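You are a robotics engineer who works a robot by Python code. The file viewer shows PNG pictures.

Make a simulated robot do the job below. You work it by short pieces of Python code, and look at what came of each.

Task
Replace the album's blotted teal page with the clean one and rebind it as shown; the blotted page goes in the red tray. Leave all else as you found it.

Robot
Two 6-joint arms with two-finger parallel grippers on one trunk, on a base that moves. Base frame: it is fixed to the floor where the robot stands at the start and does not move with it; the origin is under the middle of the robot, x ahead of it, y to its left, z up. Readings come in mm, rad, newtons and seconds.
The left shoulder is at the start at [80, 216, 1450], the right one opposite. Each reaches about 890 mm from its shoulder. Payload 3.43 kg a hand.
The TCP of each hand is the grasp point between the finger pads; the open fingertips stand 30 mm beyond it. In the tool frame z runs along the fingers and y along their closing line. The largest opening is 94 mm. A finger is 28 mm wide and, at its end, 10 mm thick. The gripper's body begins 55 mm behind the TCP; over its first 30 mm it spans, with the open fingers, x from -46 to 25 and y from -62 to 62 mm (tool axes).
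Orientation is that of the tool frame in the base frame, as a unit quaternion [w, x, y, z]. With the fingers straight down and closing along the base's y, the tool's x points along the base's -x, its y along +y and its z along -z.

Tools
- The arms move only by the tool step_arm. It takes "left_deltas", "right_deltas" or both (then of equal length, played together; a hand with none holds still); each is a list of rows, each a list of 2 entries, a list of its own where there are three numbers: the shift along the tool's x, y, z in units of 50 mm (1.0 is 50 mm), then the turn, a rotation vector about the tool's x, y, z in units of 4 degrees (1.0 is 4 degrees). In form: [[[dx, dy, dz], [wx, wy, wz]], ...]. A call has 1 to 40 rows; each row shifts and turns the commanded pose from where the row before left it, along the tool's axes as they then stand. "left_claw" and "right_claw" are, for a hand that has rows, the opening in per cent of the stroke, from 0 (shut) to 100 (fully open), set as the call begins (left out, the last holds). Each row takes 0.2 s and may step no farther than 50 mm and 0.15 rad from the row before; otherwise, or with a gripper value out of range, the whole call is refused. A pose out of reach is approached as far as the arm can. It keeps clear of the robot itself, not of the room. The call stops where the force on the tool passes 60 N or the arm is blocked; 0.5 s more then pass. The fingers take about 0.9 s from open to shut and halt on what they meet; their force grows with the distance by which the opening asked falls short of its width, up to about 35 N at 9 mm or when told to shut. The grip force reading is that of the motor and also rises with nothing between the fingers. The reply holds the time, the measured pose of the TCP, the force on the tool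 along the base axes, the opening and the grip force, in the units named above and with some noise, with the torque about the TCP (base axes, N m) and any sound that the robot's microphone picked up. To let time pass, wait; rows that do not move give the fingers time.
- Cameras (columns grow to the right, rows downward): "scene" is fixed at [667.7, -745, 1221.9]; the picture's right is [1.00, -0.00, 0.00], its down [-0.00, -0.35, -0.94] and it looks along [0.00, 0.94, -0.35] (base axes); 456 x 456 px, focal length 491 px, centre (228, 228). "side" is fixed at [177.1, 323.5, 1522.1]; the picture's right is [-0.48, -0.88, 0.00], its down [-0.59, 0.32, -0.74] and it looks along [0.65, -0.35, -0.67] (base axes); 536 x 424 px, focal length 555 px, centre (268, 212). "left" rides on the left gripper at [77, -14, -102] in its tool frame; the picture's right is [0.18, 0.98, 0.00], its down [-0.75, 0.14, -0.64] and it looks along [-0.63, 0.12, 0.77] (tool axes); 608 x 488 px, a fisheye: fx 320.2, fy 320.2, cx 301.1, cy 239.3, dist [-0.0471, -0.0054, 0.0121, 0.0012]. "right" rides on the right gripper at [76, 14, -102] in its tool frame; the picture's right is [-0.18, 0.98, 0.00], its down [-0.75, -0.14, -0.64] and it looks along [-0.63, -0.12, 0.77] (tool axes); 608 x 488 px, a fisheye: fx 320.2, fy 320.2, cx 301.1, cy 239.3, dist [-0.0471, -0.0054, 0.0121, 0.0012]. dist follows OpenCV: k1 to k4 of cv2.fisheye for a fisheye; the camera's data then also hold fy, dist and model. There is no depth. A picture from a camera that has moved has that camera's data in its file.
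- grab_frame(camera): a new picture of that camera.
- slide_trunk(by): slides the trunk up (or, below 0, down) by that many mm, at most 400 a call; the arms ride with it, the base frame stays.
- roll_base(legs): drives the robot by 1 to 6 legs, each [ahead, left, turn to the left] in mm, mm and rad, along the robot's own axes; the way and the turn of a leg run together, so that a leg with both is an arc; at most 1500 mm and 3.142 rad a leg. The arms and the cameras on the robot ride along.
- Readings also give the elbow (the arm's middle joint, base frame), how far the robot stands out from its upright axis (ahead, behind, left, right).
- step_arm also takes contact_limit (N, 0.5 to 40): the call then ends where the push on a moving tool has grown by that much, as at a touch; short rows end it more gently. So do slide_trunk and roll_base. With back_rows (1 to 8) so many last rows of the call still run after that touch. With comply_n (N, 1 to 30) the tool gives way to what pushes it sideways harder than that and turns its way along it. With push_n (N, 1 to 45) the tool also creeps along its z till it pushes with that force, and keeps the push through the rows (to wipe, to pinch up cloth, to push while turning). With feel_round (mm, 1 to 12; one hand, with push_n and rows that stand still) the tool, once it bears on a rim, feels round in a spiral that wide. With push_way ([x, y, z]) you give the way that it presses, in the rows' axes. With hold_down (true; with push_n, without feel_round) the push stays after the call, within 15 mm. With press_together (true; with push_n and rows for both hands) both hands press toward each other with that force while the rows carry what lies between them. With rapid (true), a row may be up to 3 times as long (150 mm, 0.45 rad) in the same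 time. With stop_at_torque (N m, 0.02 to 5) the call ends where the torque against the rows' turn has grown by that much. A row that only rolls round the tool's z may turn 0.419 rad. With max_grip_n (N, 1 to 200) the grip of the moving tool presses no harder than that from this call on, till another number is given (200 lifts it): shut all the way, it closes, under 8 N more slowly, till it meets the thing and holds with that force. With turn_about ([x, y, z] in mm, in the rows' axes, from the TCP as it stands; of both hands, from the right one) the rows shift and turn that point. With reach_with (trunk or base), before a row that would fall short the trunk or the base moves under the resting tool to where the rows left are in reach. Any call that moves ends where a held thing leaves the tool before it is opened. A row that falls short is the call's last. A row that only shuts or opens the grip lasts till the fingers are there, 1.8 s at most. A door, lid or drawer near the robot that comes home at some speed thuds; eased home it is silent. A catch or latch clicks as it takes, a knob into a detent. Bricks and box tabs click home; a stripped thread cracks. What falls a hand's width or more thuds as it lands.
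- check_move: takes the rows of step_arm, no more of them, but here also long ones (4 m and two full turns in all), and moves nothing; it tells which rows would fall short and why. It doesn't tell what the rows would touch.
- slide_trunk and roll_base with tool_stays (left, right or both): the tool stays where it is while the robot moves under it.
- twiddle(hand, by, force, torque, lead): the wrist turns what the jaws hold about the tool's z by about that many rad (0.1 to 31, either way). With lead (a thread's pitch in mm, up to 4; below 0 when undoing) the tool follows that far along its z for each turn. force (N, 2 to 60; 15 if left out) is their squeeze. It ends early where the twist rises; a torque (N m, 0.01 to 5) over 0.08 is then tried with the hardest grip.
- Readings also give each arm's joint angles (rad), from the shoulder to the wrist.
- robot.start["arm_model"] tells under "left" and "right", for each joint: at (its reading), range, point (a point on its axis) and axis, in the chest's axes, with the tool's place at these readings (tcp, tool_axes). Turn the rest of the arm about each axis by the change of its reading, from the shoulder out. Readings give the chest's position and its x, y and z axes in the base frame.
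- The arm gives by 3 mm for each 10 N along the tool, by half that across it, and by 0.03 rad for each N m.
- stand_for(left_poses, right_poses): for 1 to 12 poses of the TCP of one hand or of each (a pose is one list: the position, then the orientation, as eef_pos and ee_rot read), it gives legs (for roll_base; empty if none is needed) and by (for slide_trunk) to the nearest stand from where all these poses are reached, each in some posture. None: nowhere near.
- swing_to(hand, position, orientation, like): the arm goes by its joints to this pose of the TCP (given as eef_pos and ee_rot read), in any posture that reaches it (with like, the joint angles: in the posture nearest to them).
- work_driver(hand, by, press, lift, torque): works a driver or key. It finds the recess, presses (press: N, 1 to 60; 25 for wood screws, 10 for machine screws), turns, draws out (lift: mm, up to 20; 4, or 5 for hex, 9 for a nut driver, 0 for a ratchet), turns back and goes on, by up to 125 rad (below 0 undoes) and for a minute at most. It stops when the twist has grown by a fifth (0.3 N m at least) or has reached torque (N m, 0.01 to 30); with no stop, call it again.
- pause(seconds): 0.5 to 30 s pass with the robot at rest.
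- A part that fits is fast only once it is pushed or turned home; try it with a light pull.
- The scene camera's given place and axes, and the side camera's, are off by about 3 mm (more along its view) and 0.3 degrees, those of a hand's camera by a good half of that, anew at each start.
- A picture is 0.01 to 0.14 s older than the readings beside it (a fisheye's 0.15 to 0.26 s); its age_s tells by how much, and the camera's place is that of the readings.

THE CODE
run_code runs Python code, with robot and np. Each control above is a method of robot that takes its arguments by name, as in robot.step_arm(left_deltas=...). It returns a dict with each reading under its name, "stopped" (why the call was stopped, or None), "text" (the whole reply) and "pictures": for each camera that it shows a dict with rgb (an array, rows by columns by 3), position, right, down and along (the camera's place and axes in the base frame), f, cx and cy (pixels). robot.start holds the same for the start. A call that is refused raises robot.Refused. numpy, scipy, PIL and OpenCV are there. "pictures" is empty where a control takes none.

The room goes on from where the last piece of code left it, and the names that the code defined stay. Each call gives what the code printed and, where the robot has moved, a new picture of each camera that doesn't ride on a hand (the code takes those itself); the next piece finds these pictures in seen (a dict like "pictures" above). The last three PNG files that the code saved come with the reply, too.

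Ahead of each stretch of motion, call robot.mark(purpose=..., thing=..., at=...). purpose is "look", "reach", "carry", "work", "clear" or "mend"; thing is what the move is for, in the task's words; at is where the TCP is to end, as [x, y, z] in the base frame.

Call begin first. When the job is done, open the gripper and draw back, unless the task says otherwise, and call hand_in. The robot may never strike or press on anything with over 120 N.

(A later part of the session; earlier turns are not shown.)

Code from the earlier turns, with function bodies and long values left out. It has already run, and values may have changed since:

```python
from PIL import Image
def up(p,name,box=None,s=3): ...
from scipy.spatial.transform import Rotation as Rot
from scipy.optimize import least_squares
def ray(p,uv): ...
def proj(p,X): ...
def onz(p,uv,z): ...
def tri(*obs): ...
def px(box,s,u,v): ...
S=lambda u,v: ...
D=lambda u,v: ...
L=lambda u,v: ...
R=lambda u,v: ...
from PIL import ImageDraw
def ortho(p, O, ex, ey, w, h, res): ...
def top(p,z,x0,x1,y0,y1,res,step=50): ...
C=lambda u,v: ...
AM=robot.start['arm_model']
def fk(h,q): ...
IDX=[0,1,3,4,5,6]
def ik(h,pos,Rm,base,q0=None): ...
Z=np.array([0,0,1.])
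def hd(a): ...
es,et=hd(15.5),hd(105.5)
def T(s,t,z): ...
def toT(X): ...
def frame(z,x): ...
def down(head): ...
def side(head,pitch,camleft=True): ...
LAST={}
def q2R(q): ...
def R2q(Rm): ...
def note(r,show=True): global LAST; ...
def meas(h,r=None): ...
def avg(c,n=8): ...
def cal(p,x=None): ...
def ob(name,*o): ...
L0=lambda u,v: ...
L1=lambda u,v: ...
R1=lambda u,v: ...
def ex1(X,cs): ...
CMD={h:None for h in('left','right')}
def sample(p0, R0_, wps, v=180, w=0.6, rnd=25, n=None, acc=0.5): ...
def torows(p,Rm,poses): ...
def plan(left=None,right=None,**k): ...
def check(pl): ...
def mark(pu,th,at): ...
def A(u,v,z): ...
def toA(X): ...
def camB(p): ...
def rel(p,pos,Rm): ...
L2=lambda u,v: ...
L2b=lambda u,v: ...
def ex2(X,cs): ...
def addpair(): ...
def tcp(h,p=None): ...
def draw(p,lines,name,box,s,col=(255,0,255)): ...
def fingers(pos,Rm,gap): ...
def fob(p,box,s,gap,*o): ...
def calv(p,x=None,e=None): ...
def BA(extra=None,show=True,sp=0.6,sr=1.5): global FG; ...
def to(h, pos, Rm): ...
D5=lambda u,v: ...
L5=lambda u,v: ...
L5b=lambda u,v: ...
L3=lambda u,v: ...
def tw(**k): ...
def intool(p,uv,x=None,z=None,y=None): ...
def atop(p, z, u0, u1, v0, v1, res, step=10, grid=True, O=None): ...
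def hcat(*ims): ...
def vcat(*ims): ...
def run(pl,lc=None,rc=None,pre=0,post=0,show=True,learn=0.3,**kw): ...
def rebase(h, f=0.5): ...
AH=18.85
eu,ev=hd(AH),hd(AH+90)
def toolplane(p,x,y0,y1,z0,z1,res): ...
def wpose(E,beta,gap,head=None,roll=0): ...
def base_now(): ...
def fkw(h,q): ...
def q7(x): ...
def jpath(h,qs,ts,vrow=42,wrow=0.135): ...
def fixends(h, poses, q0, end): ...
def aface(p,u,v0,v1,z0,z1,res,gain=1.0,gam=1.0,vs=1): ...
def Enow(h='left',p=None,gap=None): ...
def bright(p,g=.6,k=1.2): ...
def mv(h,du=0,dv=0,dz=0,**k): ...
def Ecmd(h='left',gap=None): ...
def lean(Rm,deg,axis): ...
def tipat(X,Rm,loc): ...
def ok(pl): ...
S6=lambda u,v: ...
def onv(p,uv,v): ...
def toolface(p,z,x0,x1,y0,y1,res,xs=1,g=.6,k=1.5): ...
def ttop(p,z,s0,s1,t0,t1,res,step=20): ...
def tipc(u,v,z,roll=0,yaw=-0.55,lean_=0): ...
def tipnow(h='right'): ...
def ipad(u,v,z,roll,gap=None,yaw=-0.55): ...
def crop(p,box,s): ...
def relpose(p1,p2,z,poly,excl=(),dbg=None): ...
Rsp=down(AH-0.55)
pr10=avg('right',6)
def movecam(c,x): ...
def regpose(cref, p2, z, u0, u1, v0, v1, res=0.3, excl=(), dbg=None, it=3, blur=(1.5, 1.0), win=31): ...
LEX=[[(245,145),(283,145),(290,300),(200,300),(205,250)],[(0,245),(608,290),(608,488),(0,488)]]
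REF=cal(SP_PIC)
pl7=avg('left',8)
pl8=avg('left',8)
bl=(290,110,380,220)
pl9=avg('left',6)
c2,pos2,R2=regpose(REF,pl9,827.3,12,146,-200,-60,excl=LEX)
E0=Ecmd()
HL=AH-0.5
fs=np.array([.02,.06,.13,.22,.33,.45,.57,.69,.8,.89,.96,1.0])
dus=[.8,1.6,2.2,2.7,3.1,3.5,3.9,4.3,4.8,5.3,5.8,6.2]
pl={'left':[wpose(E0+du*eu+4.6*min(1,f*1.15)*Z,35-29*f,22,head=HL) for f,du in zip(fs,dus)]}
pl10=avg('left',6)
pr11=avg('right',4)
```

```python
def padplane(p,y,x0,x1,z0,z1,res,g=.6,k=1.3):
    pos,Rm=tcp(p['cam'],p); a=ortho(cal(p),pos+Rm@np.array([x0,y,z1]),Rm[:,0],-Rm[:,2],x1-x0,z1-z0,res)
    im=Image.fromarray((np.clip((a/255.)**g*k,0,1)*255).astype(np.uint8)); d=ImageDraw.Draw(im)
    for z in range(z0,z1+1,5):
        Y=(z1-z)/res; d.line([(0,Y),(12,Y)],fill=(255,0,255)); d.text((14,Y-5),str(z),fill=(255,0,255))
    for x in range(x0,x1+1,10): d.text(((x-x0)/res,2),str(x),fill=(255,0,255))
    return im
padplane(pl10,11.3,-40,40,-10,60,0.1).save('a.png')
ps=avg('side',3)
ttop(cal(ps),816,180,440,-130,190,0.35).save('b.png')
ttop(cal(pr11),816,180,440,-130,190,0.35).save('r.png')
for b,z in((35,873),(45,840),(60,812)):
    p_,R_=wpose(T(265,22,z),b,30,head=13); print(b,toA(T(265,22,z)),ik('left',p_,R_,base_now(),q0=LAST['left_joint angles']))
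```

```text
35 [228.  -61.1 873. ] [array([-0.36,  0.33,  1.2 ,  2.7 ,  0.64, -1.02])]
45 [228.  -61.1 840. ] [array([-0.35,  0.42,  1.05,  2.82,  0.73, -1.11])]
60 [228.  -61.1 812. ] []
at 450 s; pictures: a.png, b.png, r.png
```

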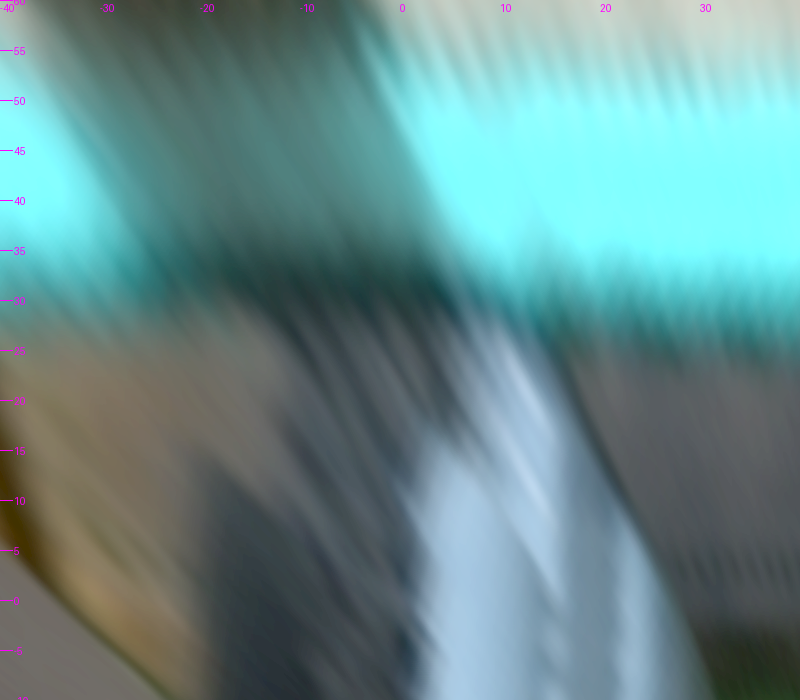

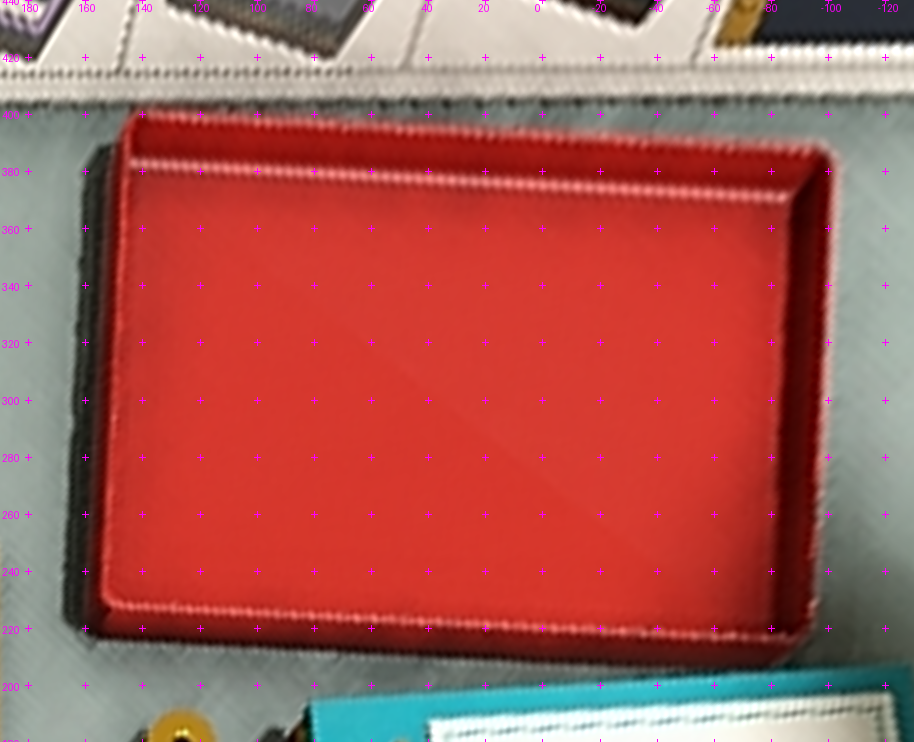

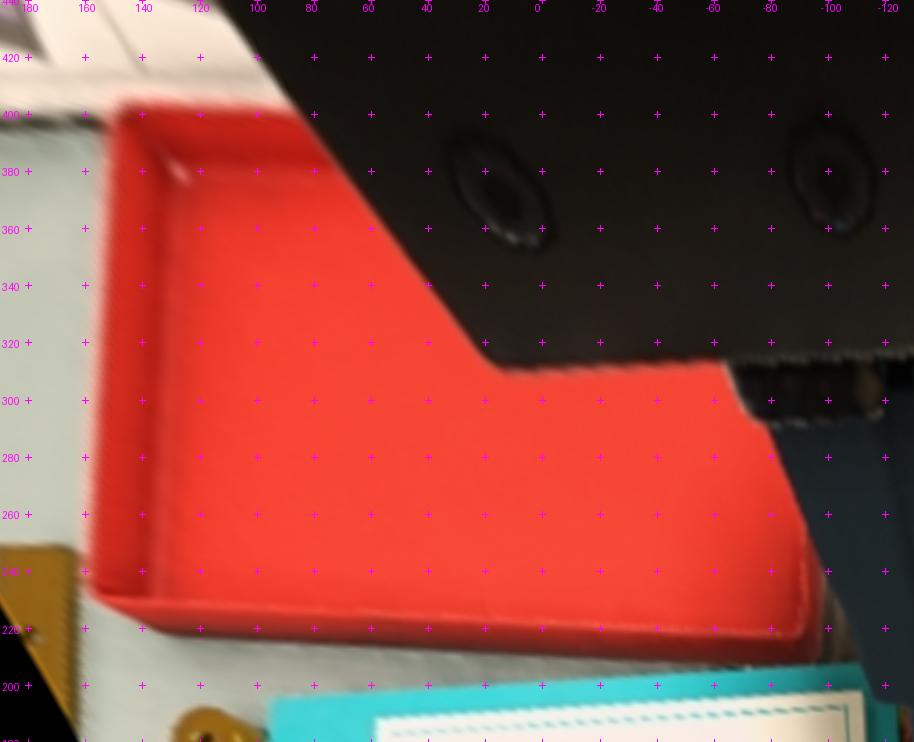

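```python
pl={'left':[mv('left',a,0,b) for a,b in ((.3,1.3),(1.2,2.6),(3.5,3.0),(7,3.0),(11,3.0),(14.5,3.0),(17,3.0),(18,3.0))]}
mark('reach','blotted teal page',pl['left'][-1][0])
r=run(ok(pl),post=2)
pl11=avg('left',6); pr12=avg('right',4)
print(toA(Enow('left',pl11)), np.array(AM['left']['range']))
hcat(crop(bright(pl10),(230,60,400,300),4),crop(bright(pl11),(230,60,400,300),4)).save('b.png')
hcat(atop(cal(pr11),830,0,170,-225,15,0.35),atop(cal(pr12),830,0,170,-225,15,0.35)).save('a.png')
padplane(pl11,11.3,-40,40,-10,60,0.1).save('l.png')
```

```text
t 452.4 wall 11 stopped: None
  left [584.5 -21.  850.1] A [   7.  -105.1  850.1] err [0.6 0.4 1.5] [-2.  2.  2.] F [-0.1, 0.2, -0.1] T [0.0, 0.04, 0.0] gap 22.4 gf 0.7 q [-0.88  0.01  0.    1.14  1.39  0.95  0.45]
[  35.7 -106.8  836.5] [[-1.867  1.867]
 [-1.152  2.164]
 [ 0.     0.   ]
 [ 0.035  2.566]
 [-2.862  2.862]
 [-2.007  2.007]
 [-3.002  3.002]]
at 452 s; pictures: scene, side, b.png, a.png, l.png
```

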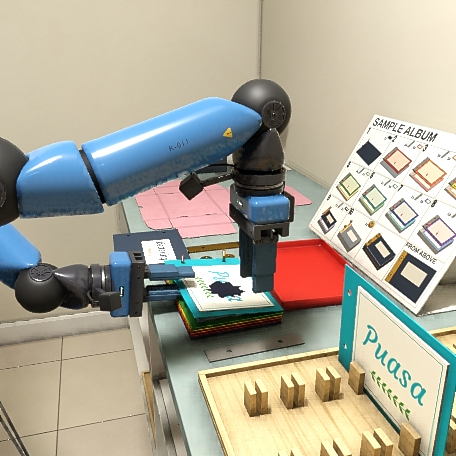

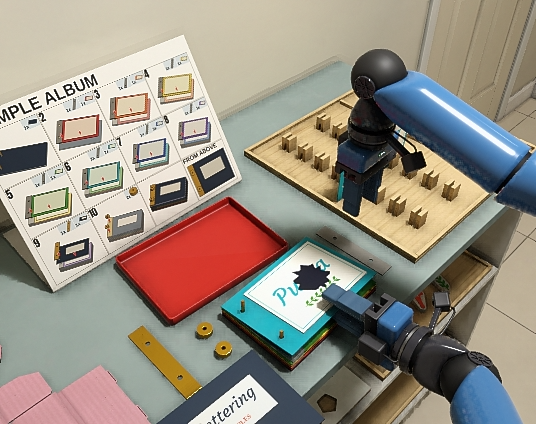

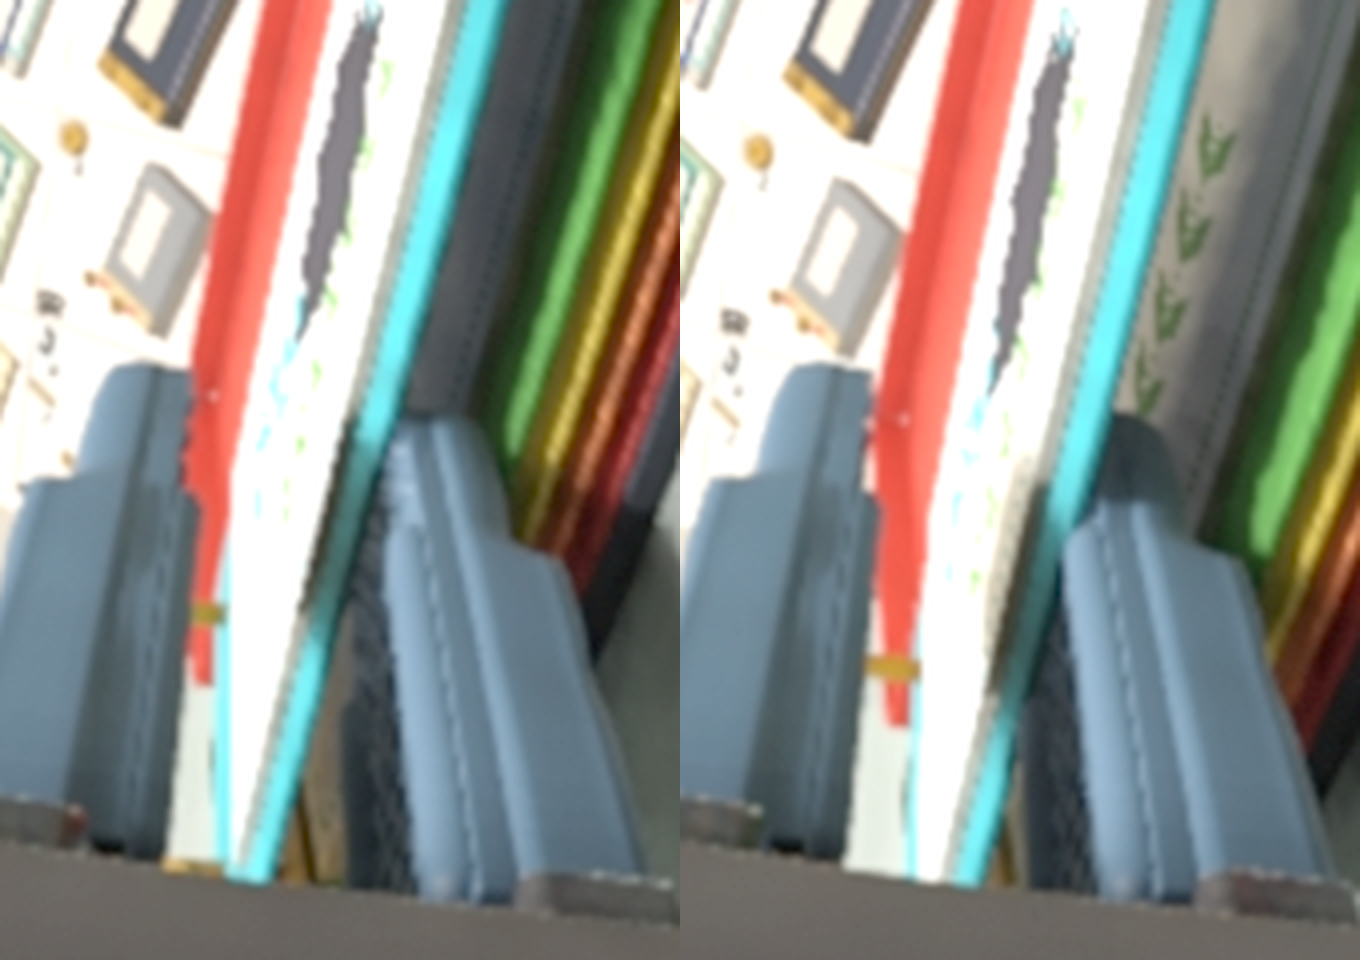

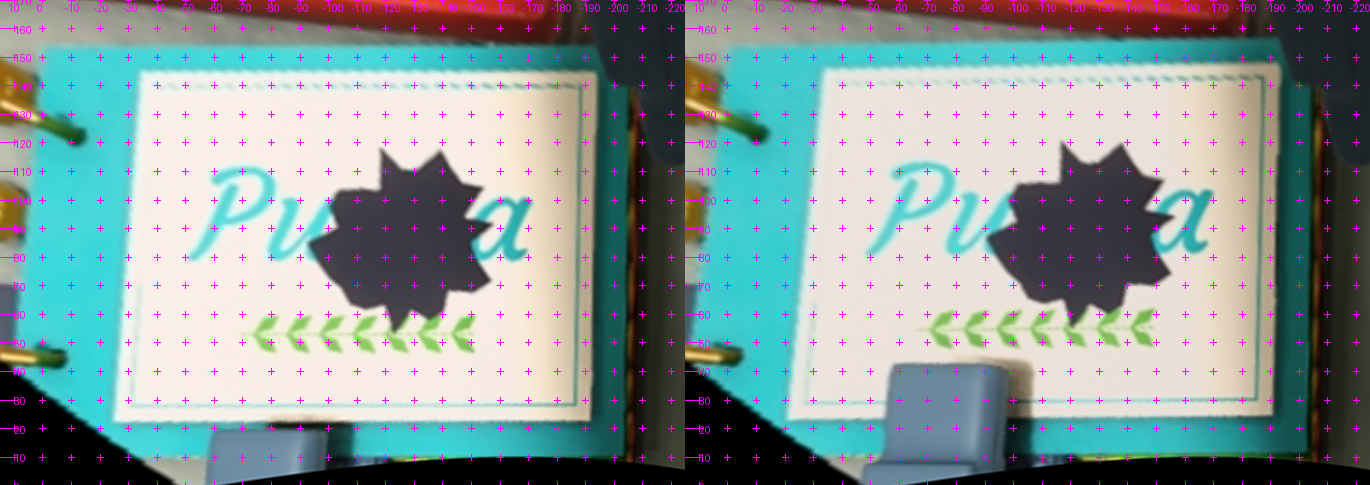

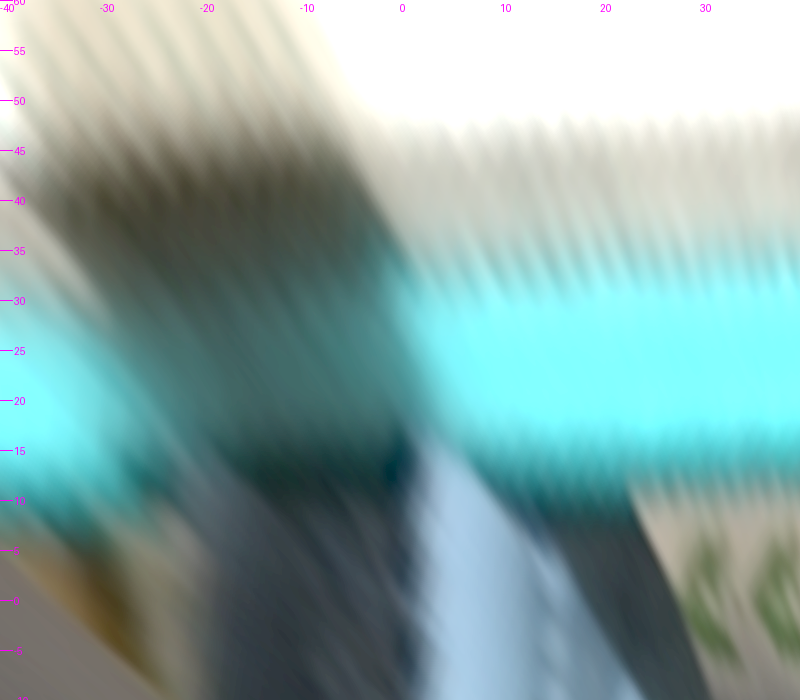

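```python
p,Rm=CMD['left']; y=Rm[:,1]
pl={'left':[(p+y*d,Rm) for d in (0,0.8,3,5.5,7,7.3)]}
r=run(ok(pl),lc=0,post=3,max_grip_n=28)
pl12=avg('left',3); pr13=avg('right',3)
GAP=r['left_finger_gap']
print(toA(Enow('left',pl12)),toA(Ecmd()))
hcat(crop(bright(pl11),(160,20,400,300),3),crop(bright(pl12),(160,20,400,300),3)).save('b.png')
hcat(atop(cal(pr12),830,0,170,-225,15,0.35),atop(cal(pr13),830,0,170,-225,15,0.35)).save('a.png')
```

```text
t 455.2 wall 9 stopped: None
  left [582.9 -21.2 843.8] A [   5.4 -104.8  843.8] err [-0.2  0.4  2.4] [-2.  1.  3.] F [-0.22, 0.09, -0.07] T [-0.02, 0.07, -0.02] gap 3.4 gf 34.8 q [-0.88  0.02  0.    1.1   1.37  0.96  0.49]
[  36.  -105.4  838.3] [  35.1 -105.5  836.3]
at 455 s; pictures: scene, side, b.png, a.png
```

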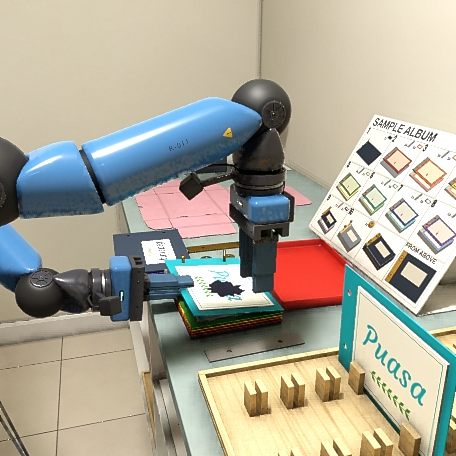

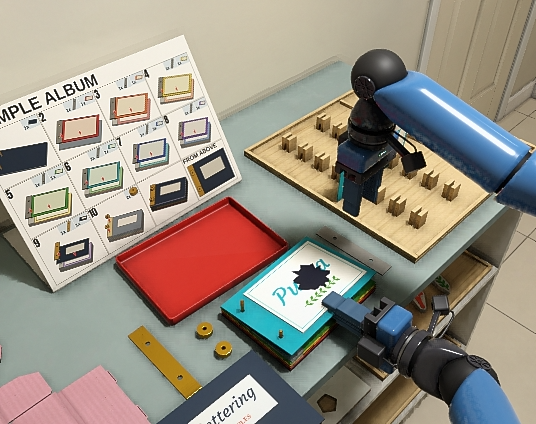

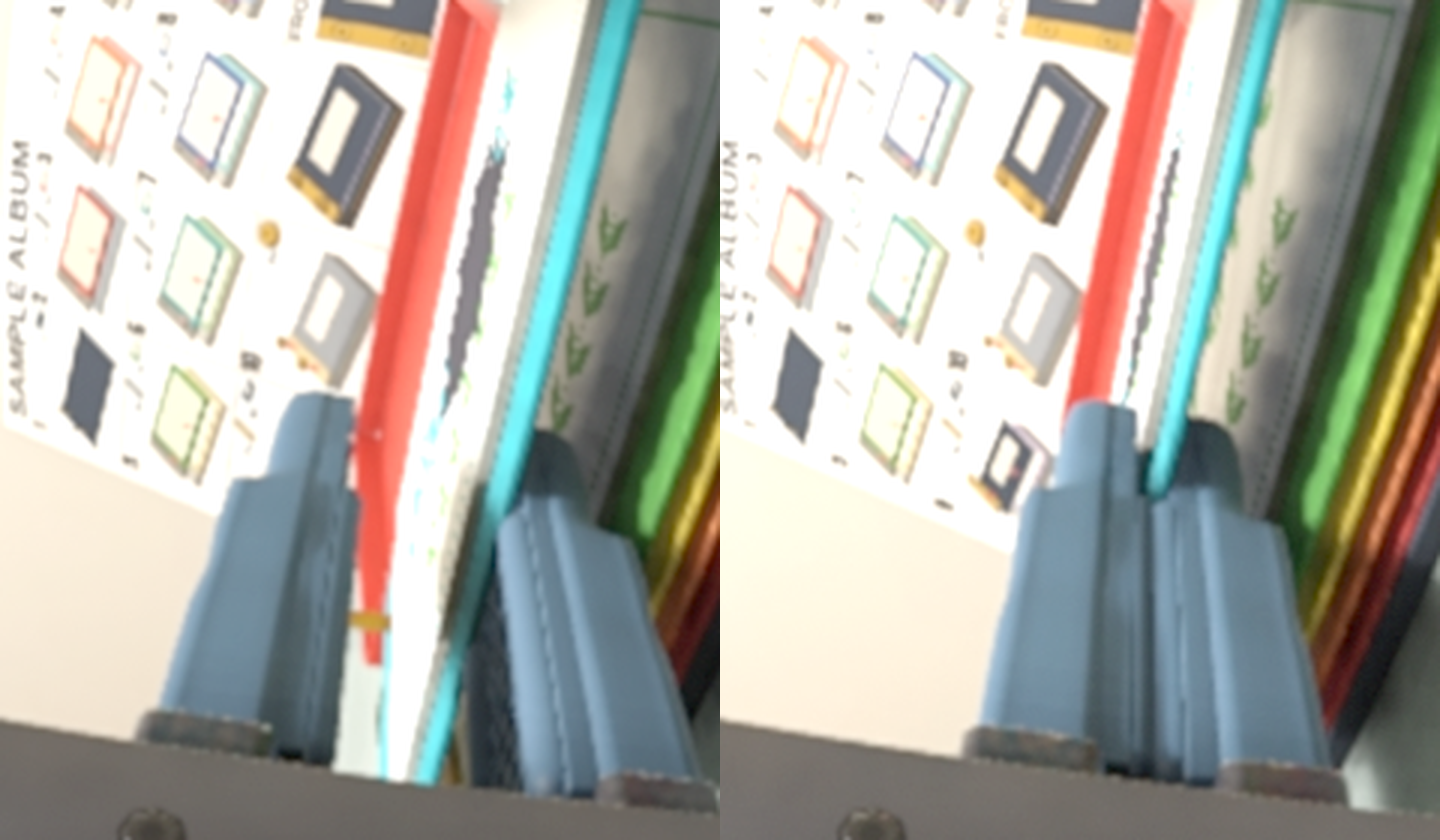

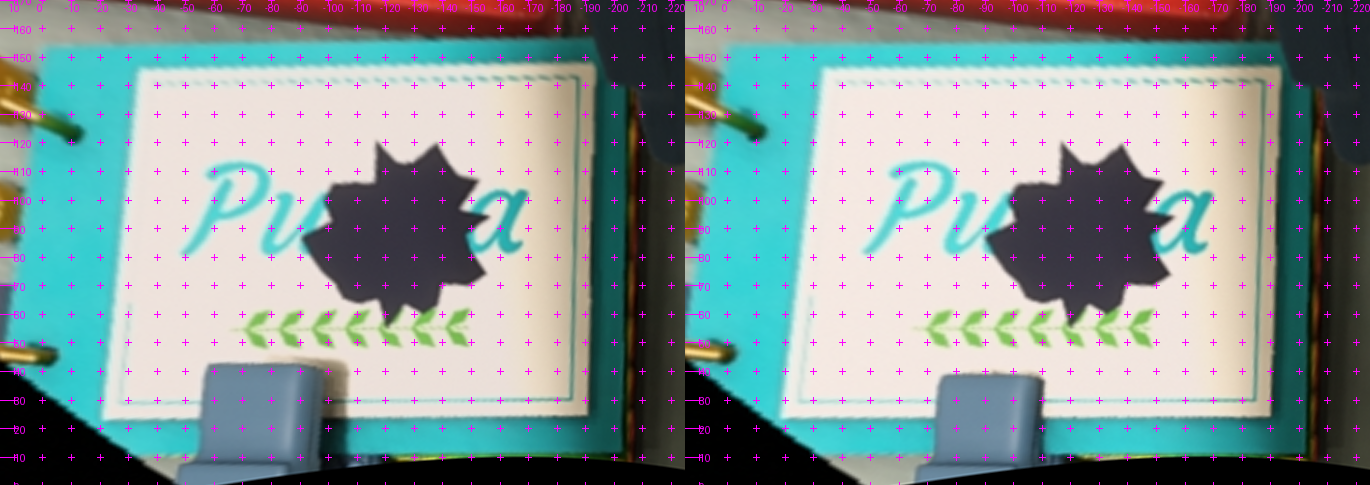

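```python
TEAL_CMD=CMD['left']; TEAL_L=pl12; TEAL_R=pr13
mark('carry','blotted teal page',mv('left',0,0,38)[0])
pl={'left':[mv('left',0,0,d) for d in (1.5,4.5,8.5,13,17.5,22,26.5,31,35.5,38)]}
r=run(ok(pl),post=1)
pl13=avg('left',2); pr14=avg('right',2)
hcat(crop(bright(pl12),(160,20,400,300),3),crop(bright(pl13),(160,20,400,300),3)).save('b.png')
Image.fromarray(bright(pr14,.7,1.1)).resize((1216,976),Image.LANCZOS).save('r.png')
```

```text
t 457.5 wall 4 stopped: None
  left [584.1 -18.8 883.1] A [   7.3 -102.9  883.1] err [1.  2.8 3.7] [-2.  1.  3.] F [0.2, -0.7, -0.6] T [-0.04, 0.03, -0.01] gap 3.4 gf 34.4 q [-0.88 -0.04  0.    1.31  1.48  0.93  0.31]
at 458 s; pictures: scene, side, b.png, r.png
```

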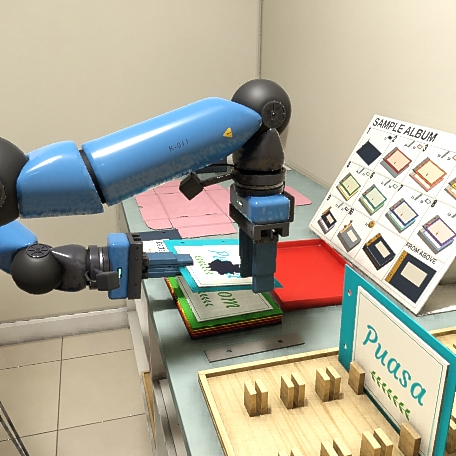

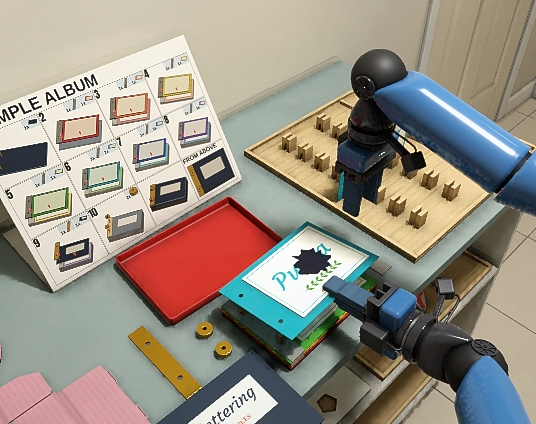

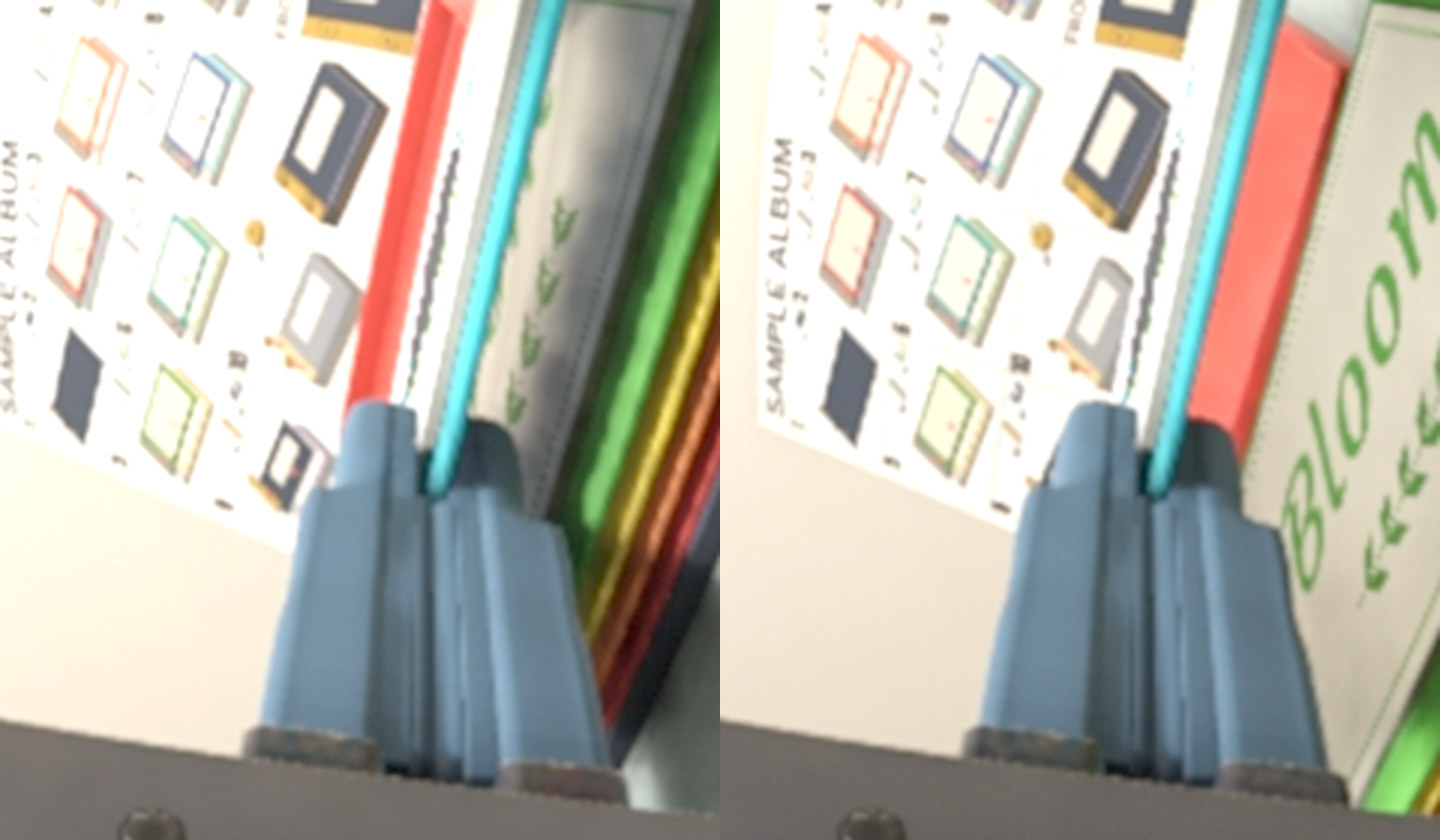

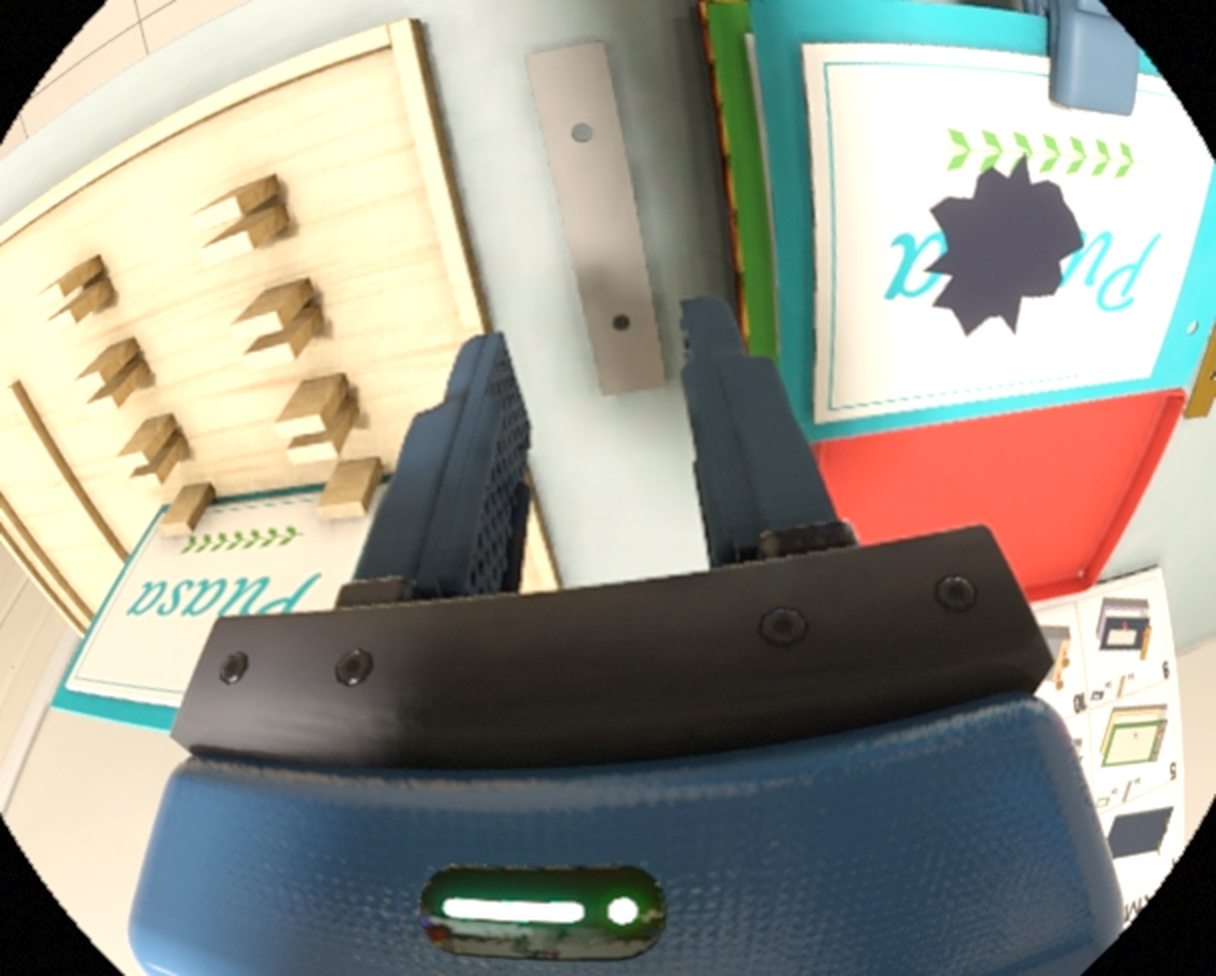

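```python
ps=avg('side',2); pc=avg('scene',2)
def overlay(p,h,box,s):
    im=crop(bright(p,.7,1.1),box,s); d=ImageDraw.Draw(im); pos,Rm=meas(h); c=cal(p)
    P=lambda l:tuple((np.array(proj(c,pos+Rm@np.array(l,float)))-box[:2]+.5)*s)
    for z in(-55,-85):
        d.line([P([-46,-62,z]),P([25,-62,z]),P([25,62,z]),P([-46,62,z]),P([-46,-62,z])],fill=(255,0,255) if z==-55 else (255,255,0))
    return im
hcat(overlay(ps,'left',(310,250,480,400),4),overlay(ps,'right',(310,90,440,240),4)).save('a.png')
hcat(overlay(pc,'left',(50,200,210,330),4),overlay(pc,'right',(200,170,310,300),4)).save('b.png')
for hd_ in (12.3,17,22,27):
  for b,z in((35,873),(45,835),(50,820),(55,814),(60,812)):
    p_,R_=wpose(T(245,22,z),b,30,head=hd_); print(hd_,b,ik('left',p_,R_,base_now(),q0=[-.36,.33,0,1.2,2.6,.7,-1]))
```

```text
12.3 35 [array([-0.38,  0.27,  1.29,  2.71,  0.67, -1.04])]
12.3 45 [array([-0.36,  0.36,  1.13,  2.83,  0.75, -1.12])]
12.3 50 []
12.3 55 []
12.3 60 []
17 35 [array([-0.41,  0.28,  1.27,  2.59,  0.72, -0.88])]
17 45 [array([-0.38,  0.37,  1.11,  2.73,  0.78, -0.98])]
17 50 [array([-0.37,  0.43,  1.01,  2.79,  0.82, -1.02])]
17 55 [array([-0.36,  0.48,  0.94,  2.86,  0.87, -1.07])]
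17 60 []
22 35 [array([-0.44,  0.31,  1.23,  2.48,  0.77, -0.73])]
22 45 [array([-0.41,  0.4 ,  1.07,  2.64,  0.82, -0.83])]
22 50 [array([-0.39,  0.45,  0.98,  2.71,  0.85, -0.88])]
22 55 [array([-0.37,  0.5 ,  0.91,  2.79,  0.89, -0.93])]
22 60 [array([-0.36,  0.56,  0.84,  2.86,  0.94, -0.98])]
27 35 [array([-0.47,  0.34,  1.19,  2.39,  0.84, -0.59])]
27 45 [array([-0.43,  0.42,  1.03,  2.56,  0.86, -0.69])]
27 50 [array([-0.41,  0.47,  0.94,  2.64,  0.88, -0.74])]
27 55 [array([-0.39,  0.53,  0.87,  2.73,  0.92, -0.8 ])]
27 60 [array([-0.37,  0.58,  0.8 ,  2.8 ,  0.96, -0.86])]
at 458 s; pictures: a.png, b.png
```

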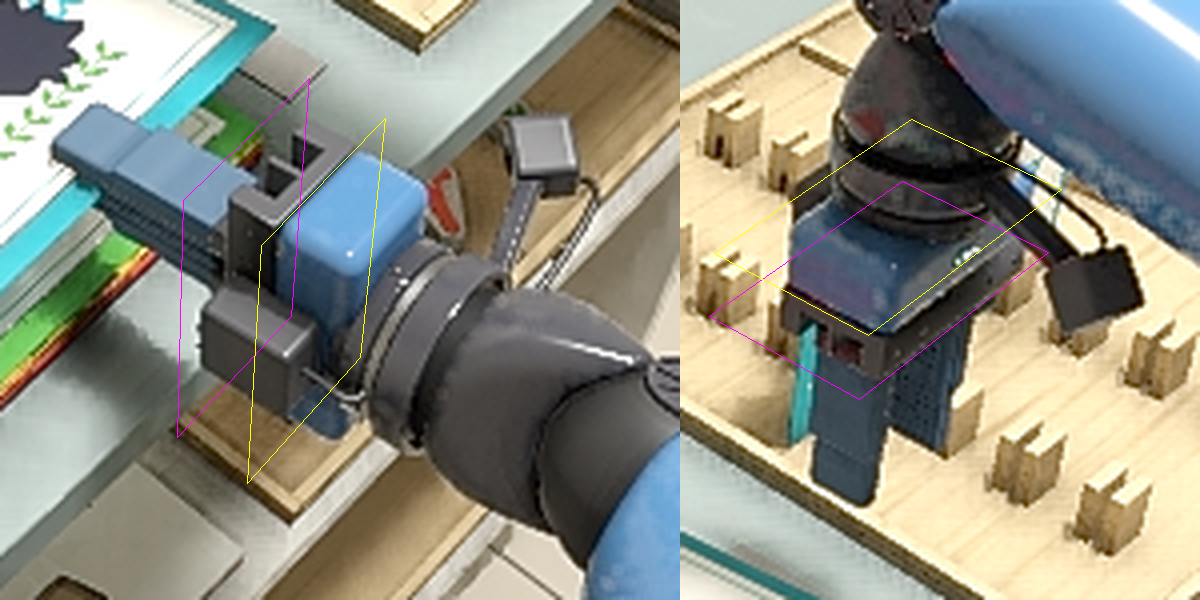

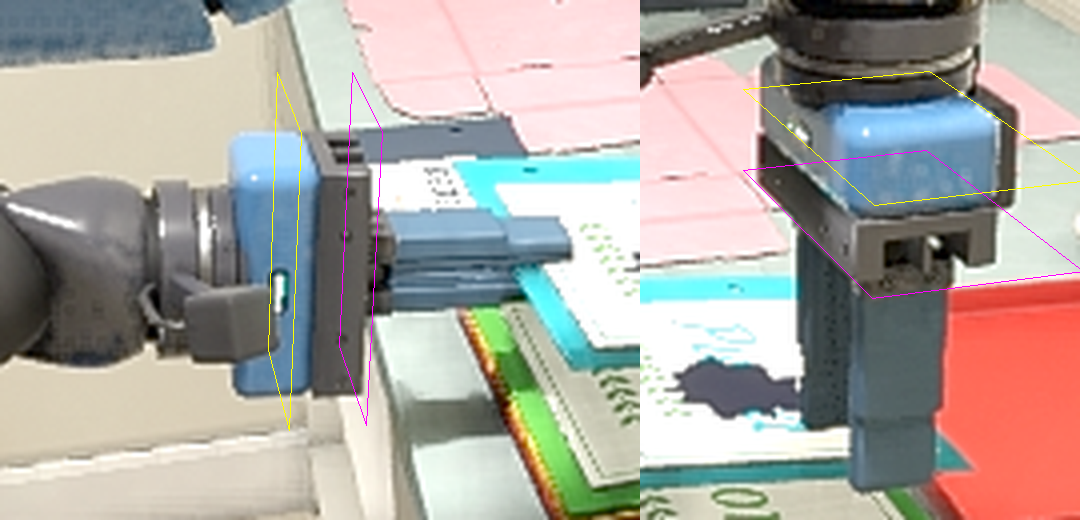

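```python
print(np.array(AM['right']['range']))
B=base_now()
def ikc(h,pos,Rm,q6):
    s=ik(h,pos,Rm,B,q0=q7(q6)); return s[0] if s else None
qL0=np.array([-0.88,-0.04,1.31,1.48,0.93,0.31])
pick=T(230,-353,1030)
for hd_ in(105.5,-74.5): print(hd_,ik('right',pick,down(hd_),B))
print(toT(np.array([115.3,-135.1,0])))
```

```text
[[-1.867  1.867]
 [-1.152  2.164]
 [ 0.     0.   ]
 [ 0.035  2.566]
 [-2.862  2.862]
 [-2.007  2.007]
 [-3.002  3.002]]
105.5 [array([ 0.2 ,  0.79,  1.09,  0.  , -1.88, -1.77])]
-74.5 [array([ 0.2 ,  0.79,  1.09,  0.  , -1.88,  1.37])]
[-435.7  -19.4    0. ]
at 458 s; pictures: none, as the robot has not moved
```

```python
qR0=np.array([0.2,0.79,1.09,0.,-1.85,-1.77])
rg=np.array(AM['left']['range'])[IDX]
def hand_poses(x):
    P=np.array(x[:3]); psi,gam,phi=x[3:]
    RL=side(psi,-gam,False)@Rot.from_euler('z',phi,degrees=True).as_matrix()
    RR=np.array([RL[:,0],-RL[:,1],-RL[:,2]]).T
    return (P-RL[:,2]*82,RL),(P+RL[:,2]*82,RR)
def resid(y):
    x=y[:6]; qL=y[6:12]; qR=y[12:]
    (pL,RL),(pR,RR)=hand_poses(x)
    a,b,_=fkw('left',q7(qL)); c,d,_=fkw('right',q7(qR))
    mar=lambda q:np.maximum(0,np.maximum(rg[:,0]+.3-q,q-rg[:,1]+.3))
    W=np.array([1.5,1.5,1.5,1,1,.7])
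    return np.r_[a-pL,200*Rot.from_matrix(b.T@RL).as_rotvec(),c-pR,200*Rot.from_matrix(d.T@RR).as_rotvec(),W*(qL-qL0)*2,W*(qR-qR0)*2,30*mar(qL),30*mar(qR),30*max(0,.5-qL[4]),30*max(0,qR[4]+.5),.3*max(0,1010-x[2])]
best=[]
rs=np.random.RandomState(0)
for k in range(8):
    y0=np.r_[T(rs.uniform(0,150),rs.uniform(-150,50),1050),rs.uniform(-70,0),rs.uniform(10,60),0,qL0+rs.randn(6)*.2,qR0+rs.randn(6)*.3]
    r_=least_squares(resid,y0,x_scale=np.r_[100,100,100,30,30,30,np.ones(12)],max_nfev=60); best.append((r_.cost,r_.x))
    print(round(r_.cost,1),toT(r_.x[:3]).round(0),r_.x[3:6].round(0),r_.x[6:12].round(2),r_.x[12:].round(2))
```

```text
28.0 [ 171.  193. 1142.] [-43.  47. 120.] [ 0.36  0.38  0.83 -0.74  1.71  0.67] [-0.39  1.35  0.33  0.75 -1.76 -2.13]
28.0 [ 171.  193. 1142.] [-43.  47. 120.] [ 0.36  0.38  0.83 -0.74  1.71  0.67] [-0.39  1.35  0.33  0.75 -1.76 -2.13]
28.0 [ 171.  193. 1142.] [-43.  47. 120.] [ 0.36  0.38  0.83 -0.74  1.71  0.67] [-0.39  1.35  0.33  0.75 -1.76 -2.13]
28.0 [ 171.  193. 1142.] [-43.  47. 120.] [ 0.36  0.38  0.83 -0.74  1.71  0.67] [-0.39  1.35  0.33  0.75 -1.76 -2.13]
28.0 [ 171.  193. 1142.] [-43.  47. 120.] [ 0.36  0.38  0.83 -0.74  1.71  0.67] [-0.39  1.35  0.33  0.75 -1.76 -2.13]
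28.0 [ 171.  193. 1142.] [-43.  47. 120.] [ 0.36  0.38  0.83 -0.74  1.71  0.67] [-0.39  1.35  0.33  0.75 -1.76 -2.13]
28.0 [ 171.  193. 1142.] [-43.  47. 120.] [ 0.36  0.38  0.83 -0.74  1.71  0.67] [-0.39  1.35  0.33  0.75 -1.76 -2.13]
28.0 [ 171.  193. 1142.] [-43.  47. 120.] [ 0.36  0.38  0.83 -0.74  1.71  0.67] [-0.39  1.35  0.33  0.75 -1.76 -2.13]
at 458 s; pictures: none, as the robot has not moved
```

```python
def hand_poses2(x,lam,gv):
    # page frame = left tool frame: z page-up, x toward the free edge, -y the face; P = page middle
    P=np.array(x[:3]); psi,gam,phi=x[3:6]
    RL=side(psi,-gam,False)@Rot.from_euler('z',phi,degrees=True).as_matrix()
    l=np.radians(lam); zR=-RL[:,2]*np.cos(l)-RL[:,0]*np.sin(l); yR=-RL[:,1]; RR=np.array([np.cross(yR,zR),yR,zR]).T
    tipR=P+RL[:,2]*(73-20)+RL[:,0]*gv
    return (P-RL[:,2]*82,RL),(tipR-zR*30,RR)
def pickpose(lam,gv,dz=0):
    l=np.radians(lam); zR=-Z*np.cos(l)+et*np.sin(l); yR=-es; RR=np.array([np.cross(yR,zR),yR,zR]).T
    return T(230,-353-gv,934+dz)-zR*30,RR
for lam,gv in((0,0),(20,0),(35,20),(45,40)):
    q0=ikc('right',*pickpose(lam,gv),qR0); q1=ikc('right',*pickpose(lam,gv,60),qR0); print('lam',lam,q0,q1)
    if q1 is None: continue
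    for sg in(1,-1):
        def resid(y):
            x=y[:6]; qL=y[6:12]; qR=y[12:]
            (pL,RL),(pR,RR)=hand_poses2(x,lam,gv)
            a,b,_=fkw('left',q7(qL)); c,d,_=fkw('right',q7(qR))
            mar=lambda q:np.maximum(0,np.maximum(rg[:,0]+.25-q,q-rg[:,1]+.25))
            W=np.array([1.5,1.5,1.5,1,1,.7])
            return np.r_[a-pL,200*Rot.from_matrix(b.T@RL).as_rotvec(),c-pR,200*Rot.from_matrix(d.T@RR).as_rotvec(),W*(qL-qL0)*2,W*(qR-q1)*2,30*mar(qL),30*mar(qR),30*max(0,.5-sg*qL[4]),30*max(0,qR[4]+.5),.3*max(0,1010-x[2]),x[5]/20]
        for k in range(2):
            y0=np.r_[T(rs.uniform(0,150),rs.uniform(-150,50),1050),rs.uniform(-70,-30),rs.uniform(0,30),0,qL0*[1,1,1,1,sg,1]+rs.randn(6)*.1,q1+rs.randn(6)*.2]
            r_=least_squares(resid,y0,x_scale=np.r_[100,100,100,30,30,30,np.ones(12)],max_nfev=50)
            print('  ',sg,round(r_.cost,1),toT(r_.x[:3]).round(0),r_.x[3:6].round(0),r_.x[6:12].round(2),r_.x[12:].round(2))
```

```text
lam 0 [ 0.2   0.77  0.93  0.   -1.7  -1.77] [ 0.2   0.79  1.08  0.   -1.87 -1.77]
   1 28.9 [  91.  141. 1010.] [-20.  47.  29.] [ 0.2   0.15  0.65 -0.53  1.75  1.63] [-0.41  1.18  0.26  0.65 -1.83 -1.  ]
   1 28.9 [  91.  141. 1010.] [-20.  47.  29.] [ 0.2   0.15  0.65 -0.53  1.75  1.63] [-0.41  1.18  0.26  0.65 -1.83 -1.  ]
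   -1 26.9 [ 152.   -5. 1010.] [-66.   4.  12.] [ 0.17  0.37  1.03  1.64 -1.61 -0.37] [ 0.1   0.64  0.72  1.44 -1.79 -0.43]
   -1 26.8 [ 147.  -10. 1011.] [-68.   4.  11.] [ 0.17  0.37  1.06  1.63 -1.62 -0.33] [ 0.11  0.6   0.79  1.47 -1.79 -0.39]
lam 20 [ 0.33  0.88  0.68  0.33 -1.66 -1.89] [ 0.33  0.87  0.89  0.34 -1.85 -1.82]
   1 18.1 [ 102.  111. 1010.] [ 2. 46. -7.] [-0.15  0.04  0.81 -0.06  1.52  1.76] [-0.35  1.17  0.27  0.7  -1.81 -0.68]
   1 18.1 [ 102.  111. 1010.] [ 2. 46. -7.] [-0.15  0.04  0.81 -0.06  1.52  1.76] [-0.35  1.17  0.27  0.7  -1.81 -0.68]
   -1 17.9 [ 181.  -86. 1010.] [-47.  11.  -9.] [-0.08  0.19  1.18  1.91 -1.08 -0.19] [ 0.21  0.94  0.28  1.23 -1.79 -0.35]
   -1 17.9 [ 181.  -86. 1010.] [-47.  11.  -9.] [-0.08  0.19  1.18  1.91 -1.08 -0.19] [ 0.21  0.94  0.28  1.23 -1.79 -0.35]
lam 35 None [ 0.44  1.07  0.39  0.55 -1.72 -2.  ]
   1 12.3 [ 130.   81. 1010.] [  9.  39. -14.] [-0.33  0.01  0.96  0.18  1.3   1.63] [-0.23  1.14  0.27  0.81 -1.8  -0.68]
   1 12.3 [ 130.   81. 1010.] [  9.  39. -14.] [-0.33  0.01  0.96  0.18  1.3   1.63] [-0.23  1.14  0.27  0.81 -1.8  -0.68]
   -1 12.4 [ 199. -134. 1010.] [-39.   7. -13.] [-0.25  0.15  1.31  1.89 -0.73 -0.09] [ 0.31  0.94  0.28  1.24 -1.78 -0.31]
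   -1 12.4 [ 199. -134. 1010.] [-39.   7. -13.] [-0.25  0.15  1.31  1.89 -0.73 -0.09] [ 0.31  0.94  0.28  1.24 -1.78 -0.31]
lam 45 None None
at 458 s; pictures: none, as the robot has not moved
```

```python
TH=12.9; ta=hd(TH); tb=hd(TH+90); TC=T(306.5,27.5,0)
def TR(a,b,z): return TC+a*ta+b*tb+z*Z
def farpose(a,z,beta,head=TH-0.65,b=-5):
    Rm=side(head,beta,False); return tipat(TR(a,b,z),Rm,[0,1.9,155])
p,Rm=CMD['left']; F0=p+Rm@[0,1.9,155]; print('F0',(F0-TC)@ta,(F0-TC)@tb,F0[2])
LAM=22
wl=[farpose(-85,888,13,head=16.5,b=-50),farpose(30,865,23),farpose(72,832,29),farpose(74,822,30)]
pp=pickpose(LAM,0,48)
wr=[(T(165,-235,1000),Rot.from_matrix(Rsp).as_matrix()@Rot.from_rotvec(.45*Rot.from_matrix(Rsp.T@pp[1]).as_rotvec()).as_matrix()),pp]
pl=plan(left=wl,right=wr,v=130,w=.55)
print(len(pl['left']))
for (p,Rm),(p2,R2_) in zip(pl['left'],pl['right']):
    print('F',toA(p+Rm@[0,2,155]).round(0),'rail',toA(p+Rm@[-25,48,-55]).round(0),'Lcam',toA(p+Rm@[77,-14,-102]).round(0),'Rtip',toA(p2+R2_@[0,0,30]).round(0),toT(p2+R2_@[0,0,30]).round(0),'Rcam',toA(p2+R2_@[76,14,-102]).round(0))
check(pl)
```

```text
F0 -104.71758355323357 -59.6844957846443 861.2727119770483
17
F [ 161. -106.  863.] rail [-53. -79. 841.] Lcam [ -94. -180.  908.] Rtip [  91. -255.  907.] [ 139. -179.  907.] Rcam [  14. -242. 1039.]
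F [ 165. -105.  868.] rail [-49. -76. 851.] Lcam [ -89. -177.  919.] Rtip [  93. -260.  913.] [ 142. -184.  913.] Rcam [  14. -253. 1044.]
F [ 172. -102.  877.] rail [-42. -71. 868.] Lcam [ -80. -172.  937.] Rtip [  97. -268.  923.] [ 147. -192.  923.] Rcam [  16. -272. 1052.]
F [180. -99. 883.] rail [-34. -66. 882.] Lcam [ -70. -167.  952.] Rtip [ 101. -276.  933.] [ 151. -200.  933.] Rcam [  18. -292. 1060.]
F [192. -96. 885.] rail [-22. -61. 890.] Lcam [ -57. -161.  961.] Rtip [ 105. -284.  943.] [ 156. -208.  943.] Rcam [  21. -311. 1068.]
F [206. -92. 883.] rail [ -7. -55. 893.] Lcam [ -42. -155.  965.] Rtip [ 109. -292.  953.] [ 160. -216.  953.] Rcam [  26. -330. 1075.]
F [221. -88. 880.] rail [  9. -49. 895.] Lcam [ -25. -149.  968.] Rtip [ 113. -301.  963.] [ 164. -224.  963.] Rcam [  32. -349. 1083.]
F [236. -84. 877.] rail [ 25. -43. 897.] Lcam [  -9. -143.  970.] Rtip [ 118. -312.  970.] [ 170. -234.  970.] Rcam [  40. -371. 1087.]
F [251. -80. 874.] rail [ 41. -37. 899.] Lcam [   8. -136.  972.] Rtip [ 125. -326.  972.] [ 177. -249.  972.] Rcam [  50. -396. 1087.]
F [266. -76. 871.] rail [ 56. -31. 901.] Lcam [  24. -130.  975.] Rtip [ 132. -342.  974.] [ 185. -264.  974.] Rcam [  63. -421. 1085.]
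F [281. -71. 868.] rail [ 72. -25. 902.] Lcam [  41. -124.  977.] Rtip [ 139. -358.  975.] [ 193. -279.  975.] Rcam [  76. -446. 1083.]
F [296. -69. 864.] rail [ 88. -20. 903.] Lcam [  58. -120.  978.] Rtip [ 146. -373.  976.] [ 201. -294.  976.] Rcam [  90. -470. 1082.]
F [310. -68. 856.] rail [104. -19. 901.] Lcam [  75. -118.  977.] Rtip [ 152. -389.  978.] [ 209. -310.  978.] Rcam [ 105. -493. 1080.]
F [323. -69. 846.] rail [119. -20. 898.] Lcam [  93. -120.  975.] Rtip [ 159. -405.  979.] [ 216. -325.  979.] Rcam [ 121. -515. 1078.]
F [337. -70. 835.] rail [134. -22. 895.] Lcam [ 111. -122.  972.] Rtip [ 166. -421.  981.] [ 224. -341.  981.] Rcam [ 137. -536. 1077.]
F [342. -71. 826.] rail [141. -22. 890.] Lcam [ 119. -122.  967.] Rtip [ 170. -430.  982.] [ 228. -350.  982.] Rcam [ 147. -548. 1076.]
F [343. -71. 822.] rail [142. -22. 887.] Lcam [ 121. -122.  964.] Rtip [ 171. -434.  982.] [ 230. -353.  982.] Rcam [ 150. -552. 1076.]
every row is in reach
at 458 s; pictures: scene, side
```

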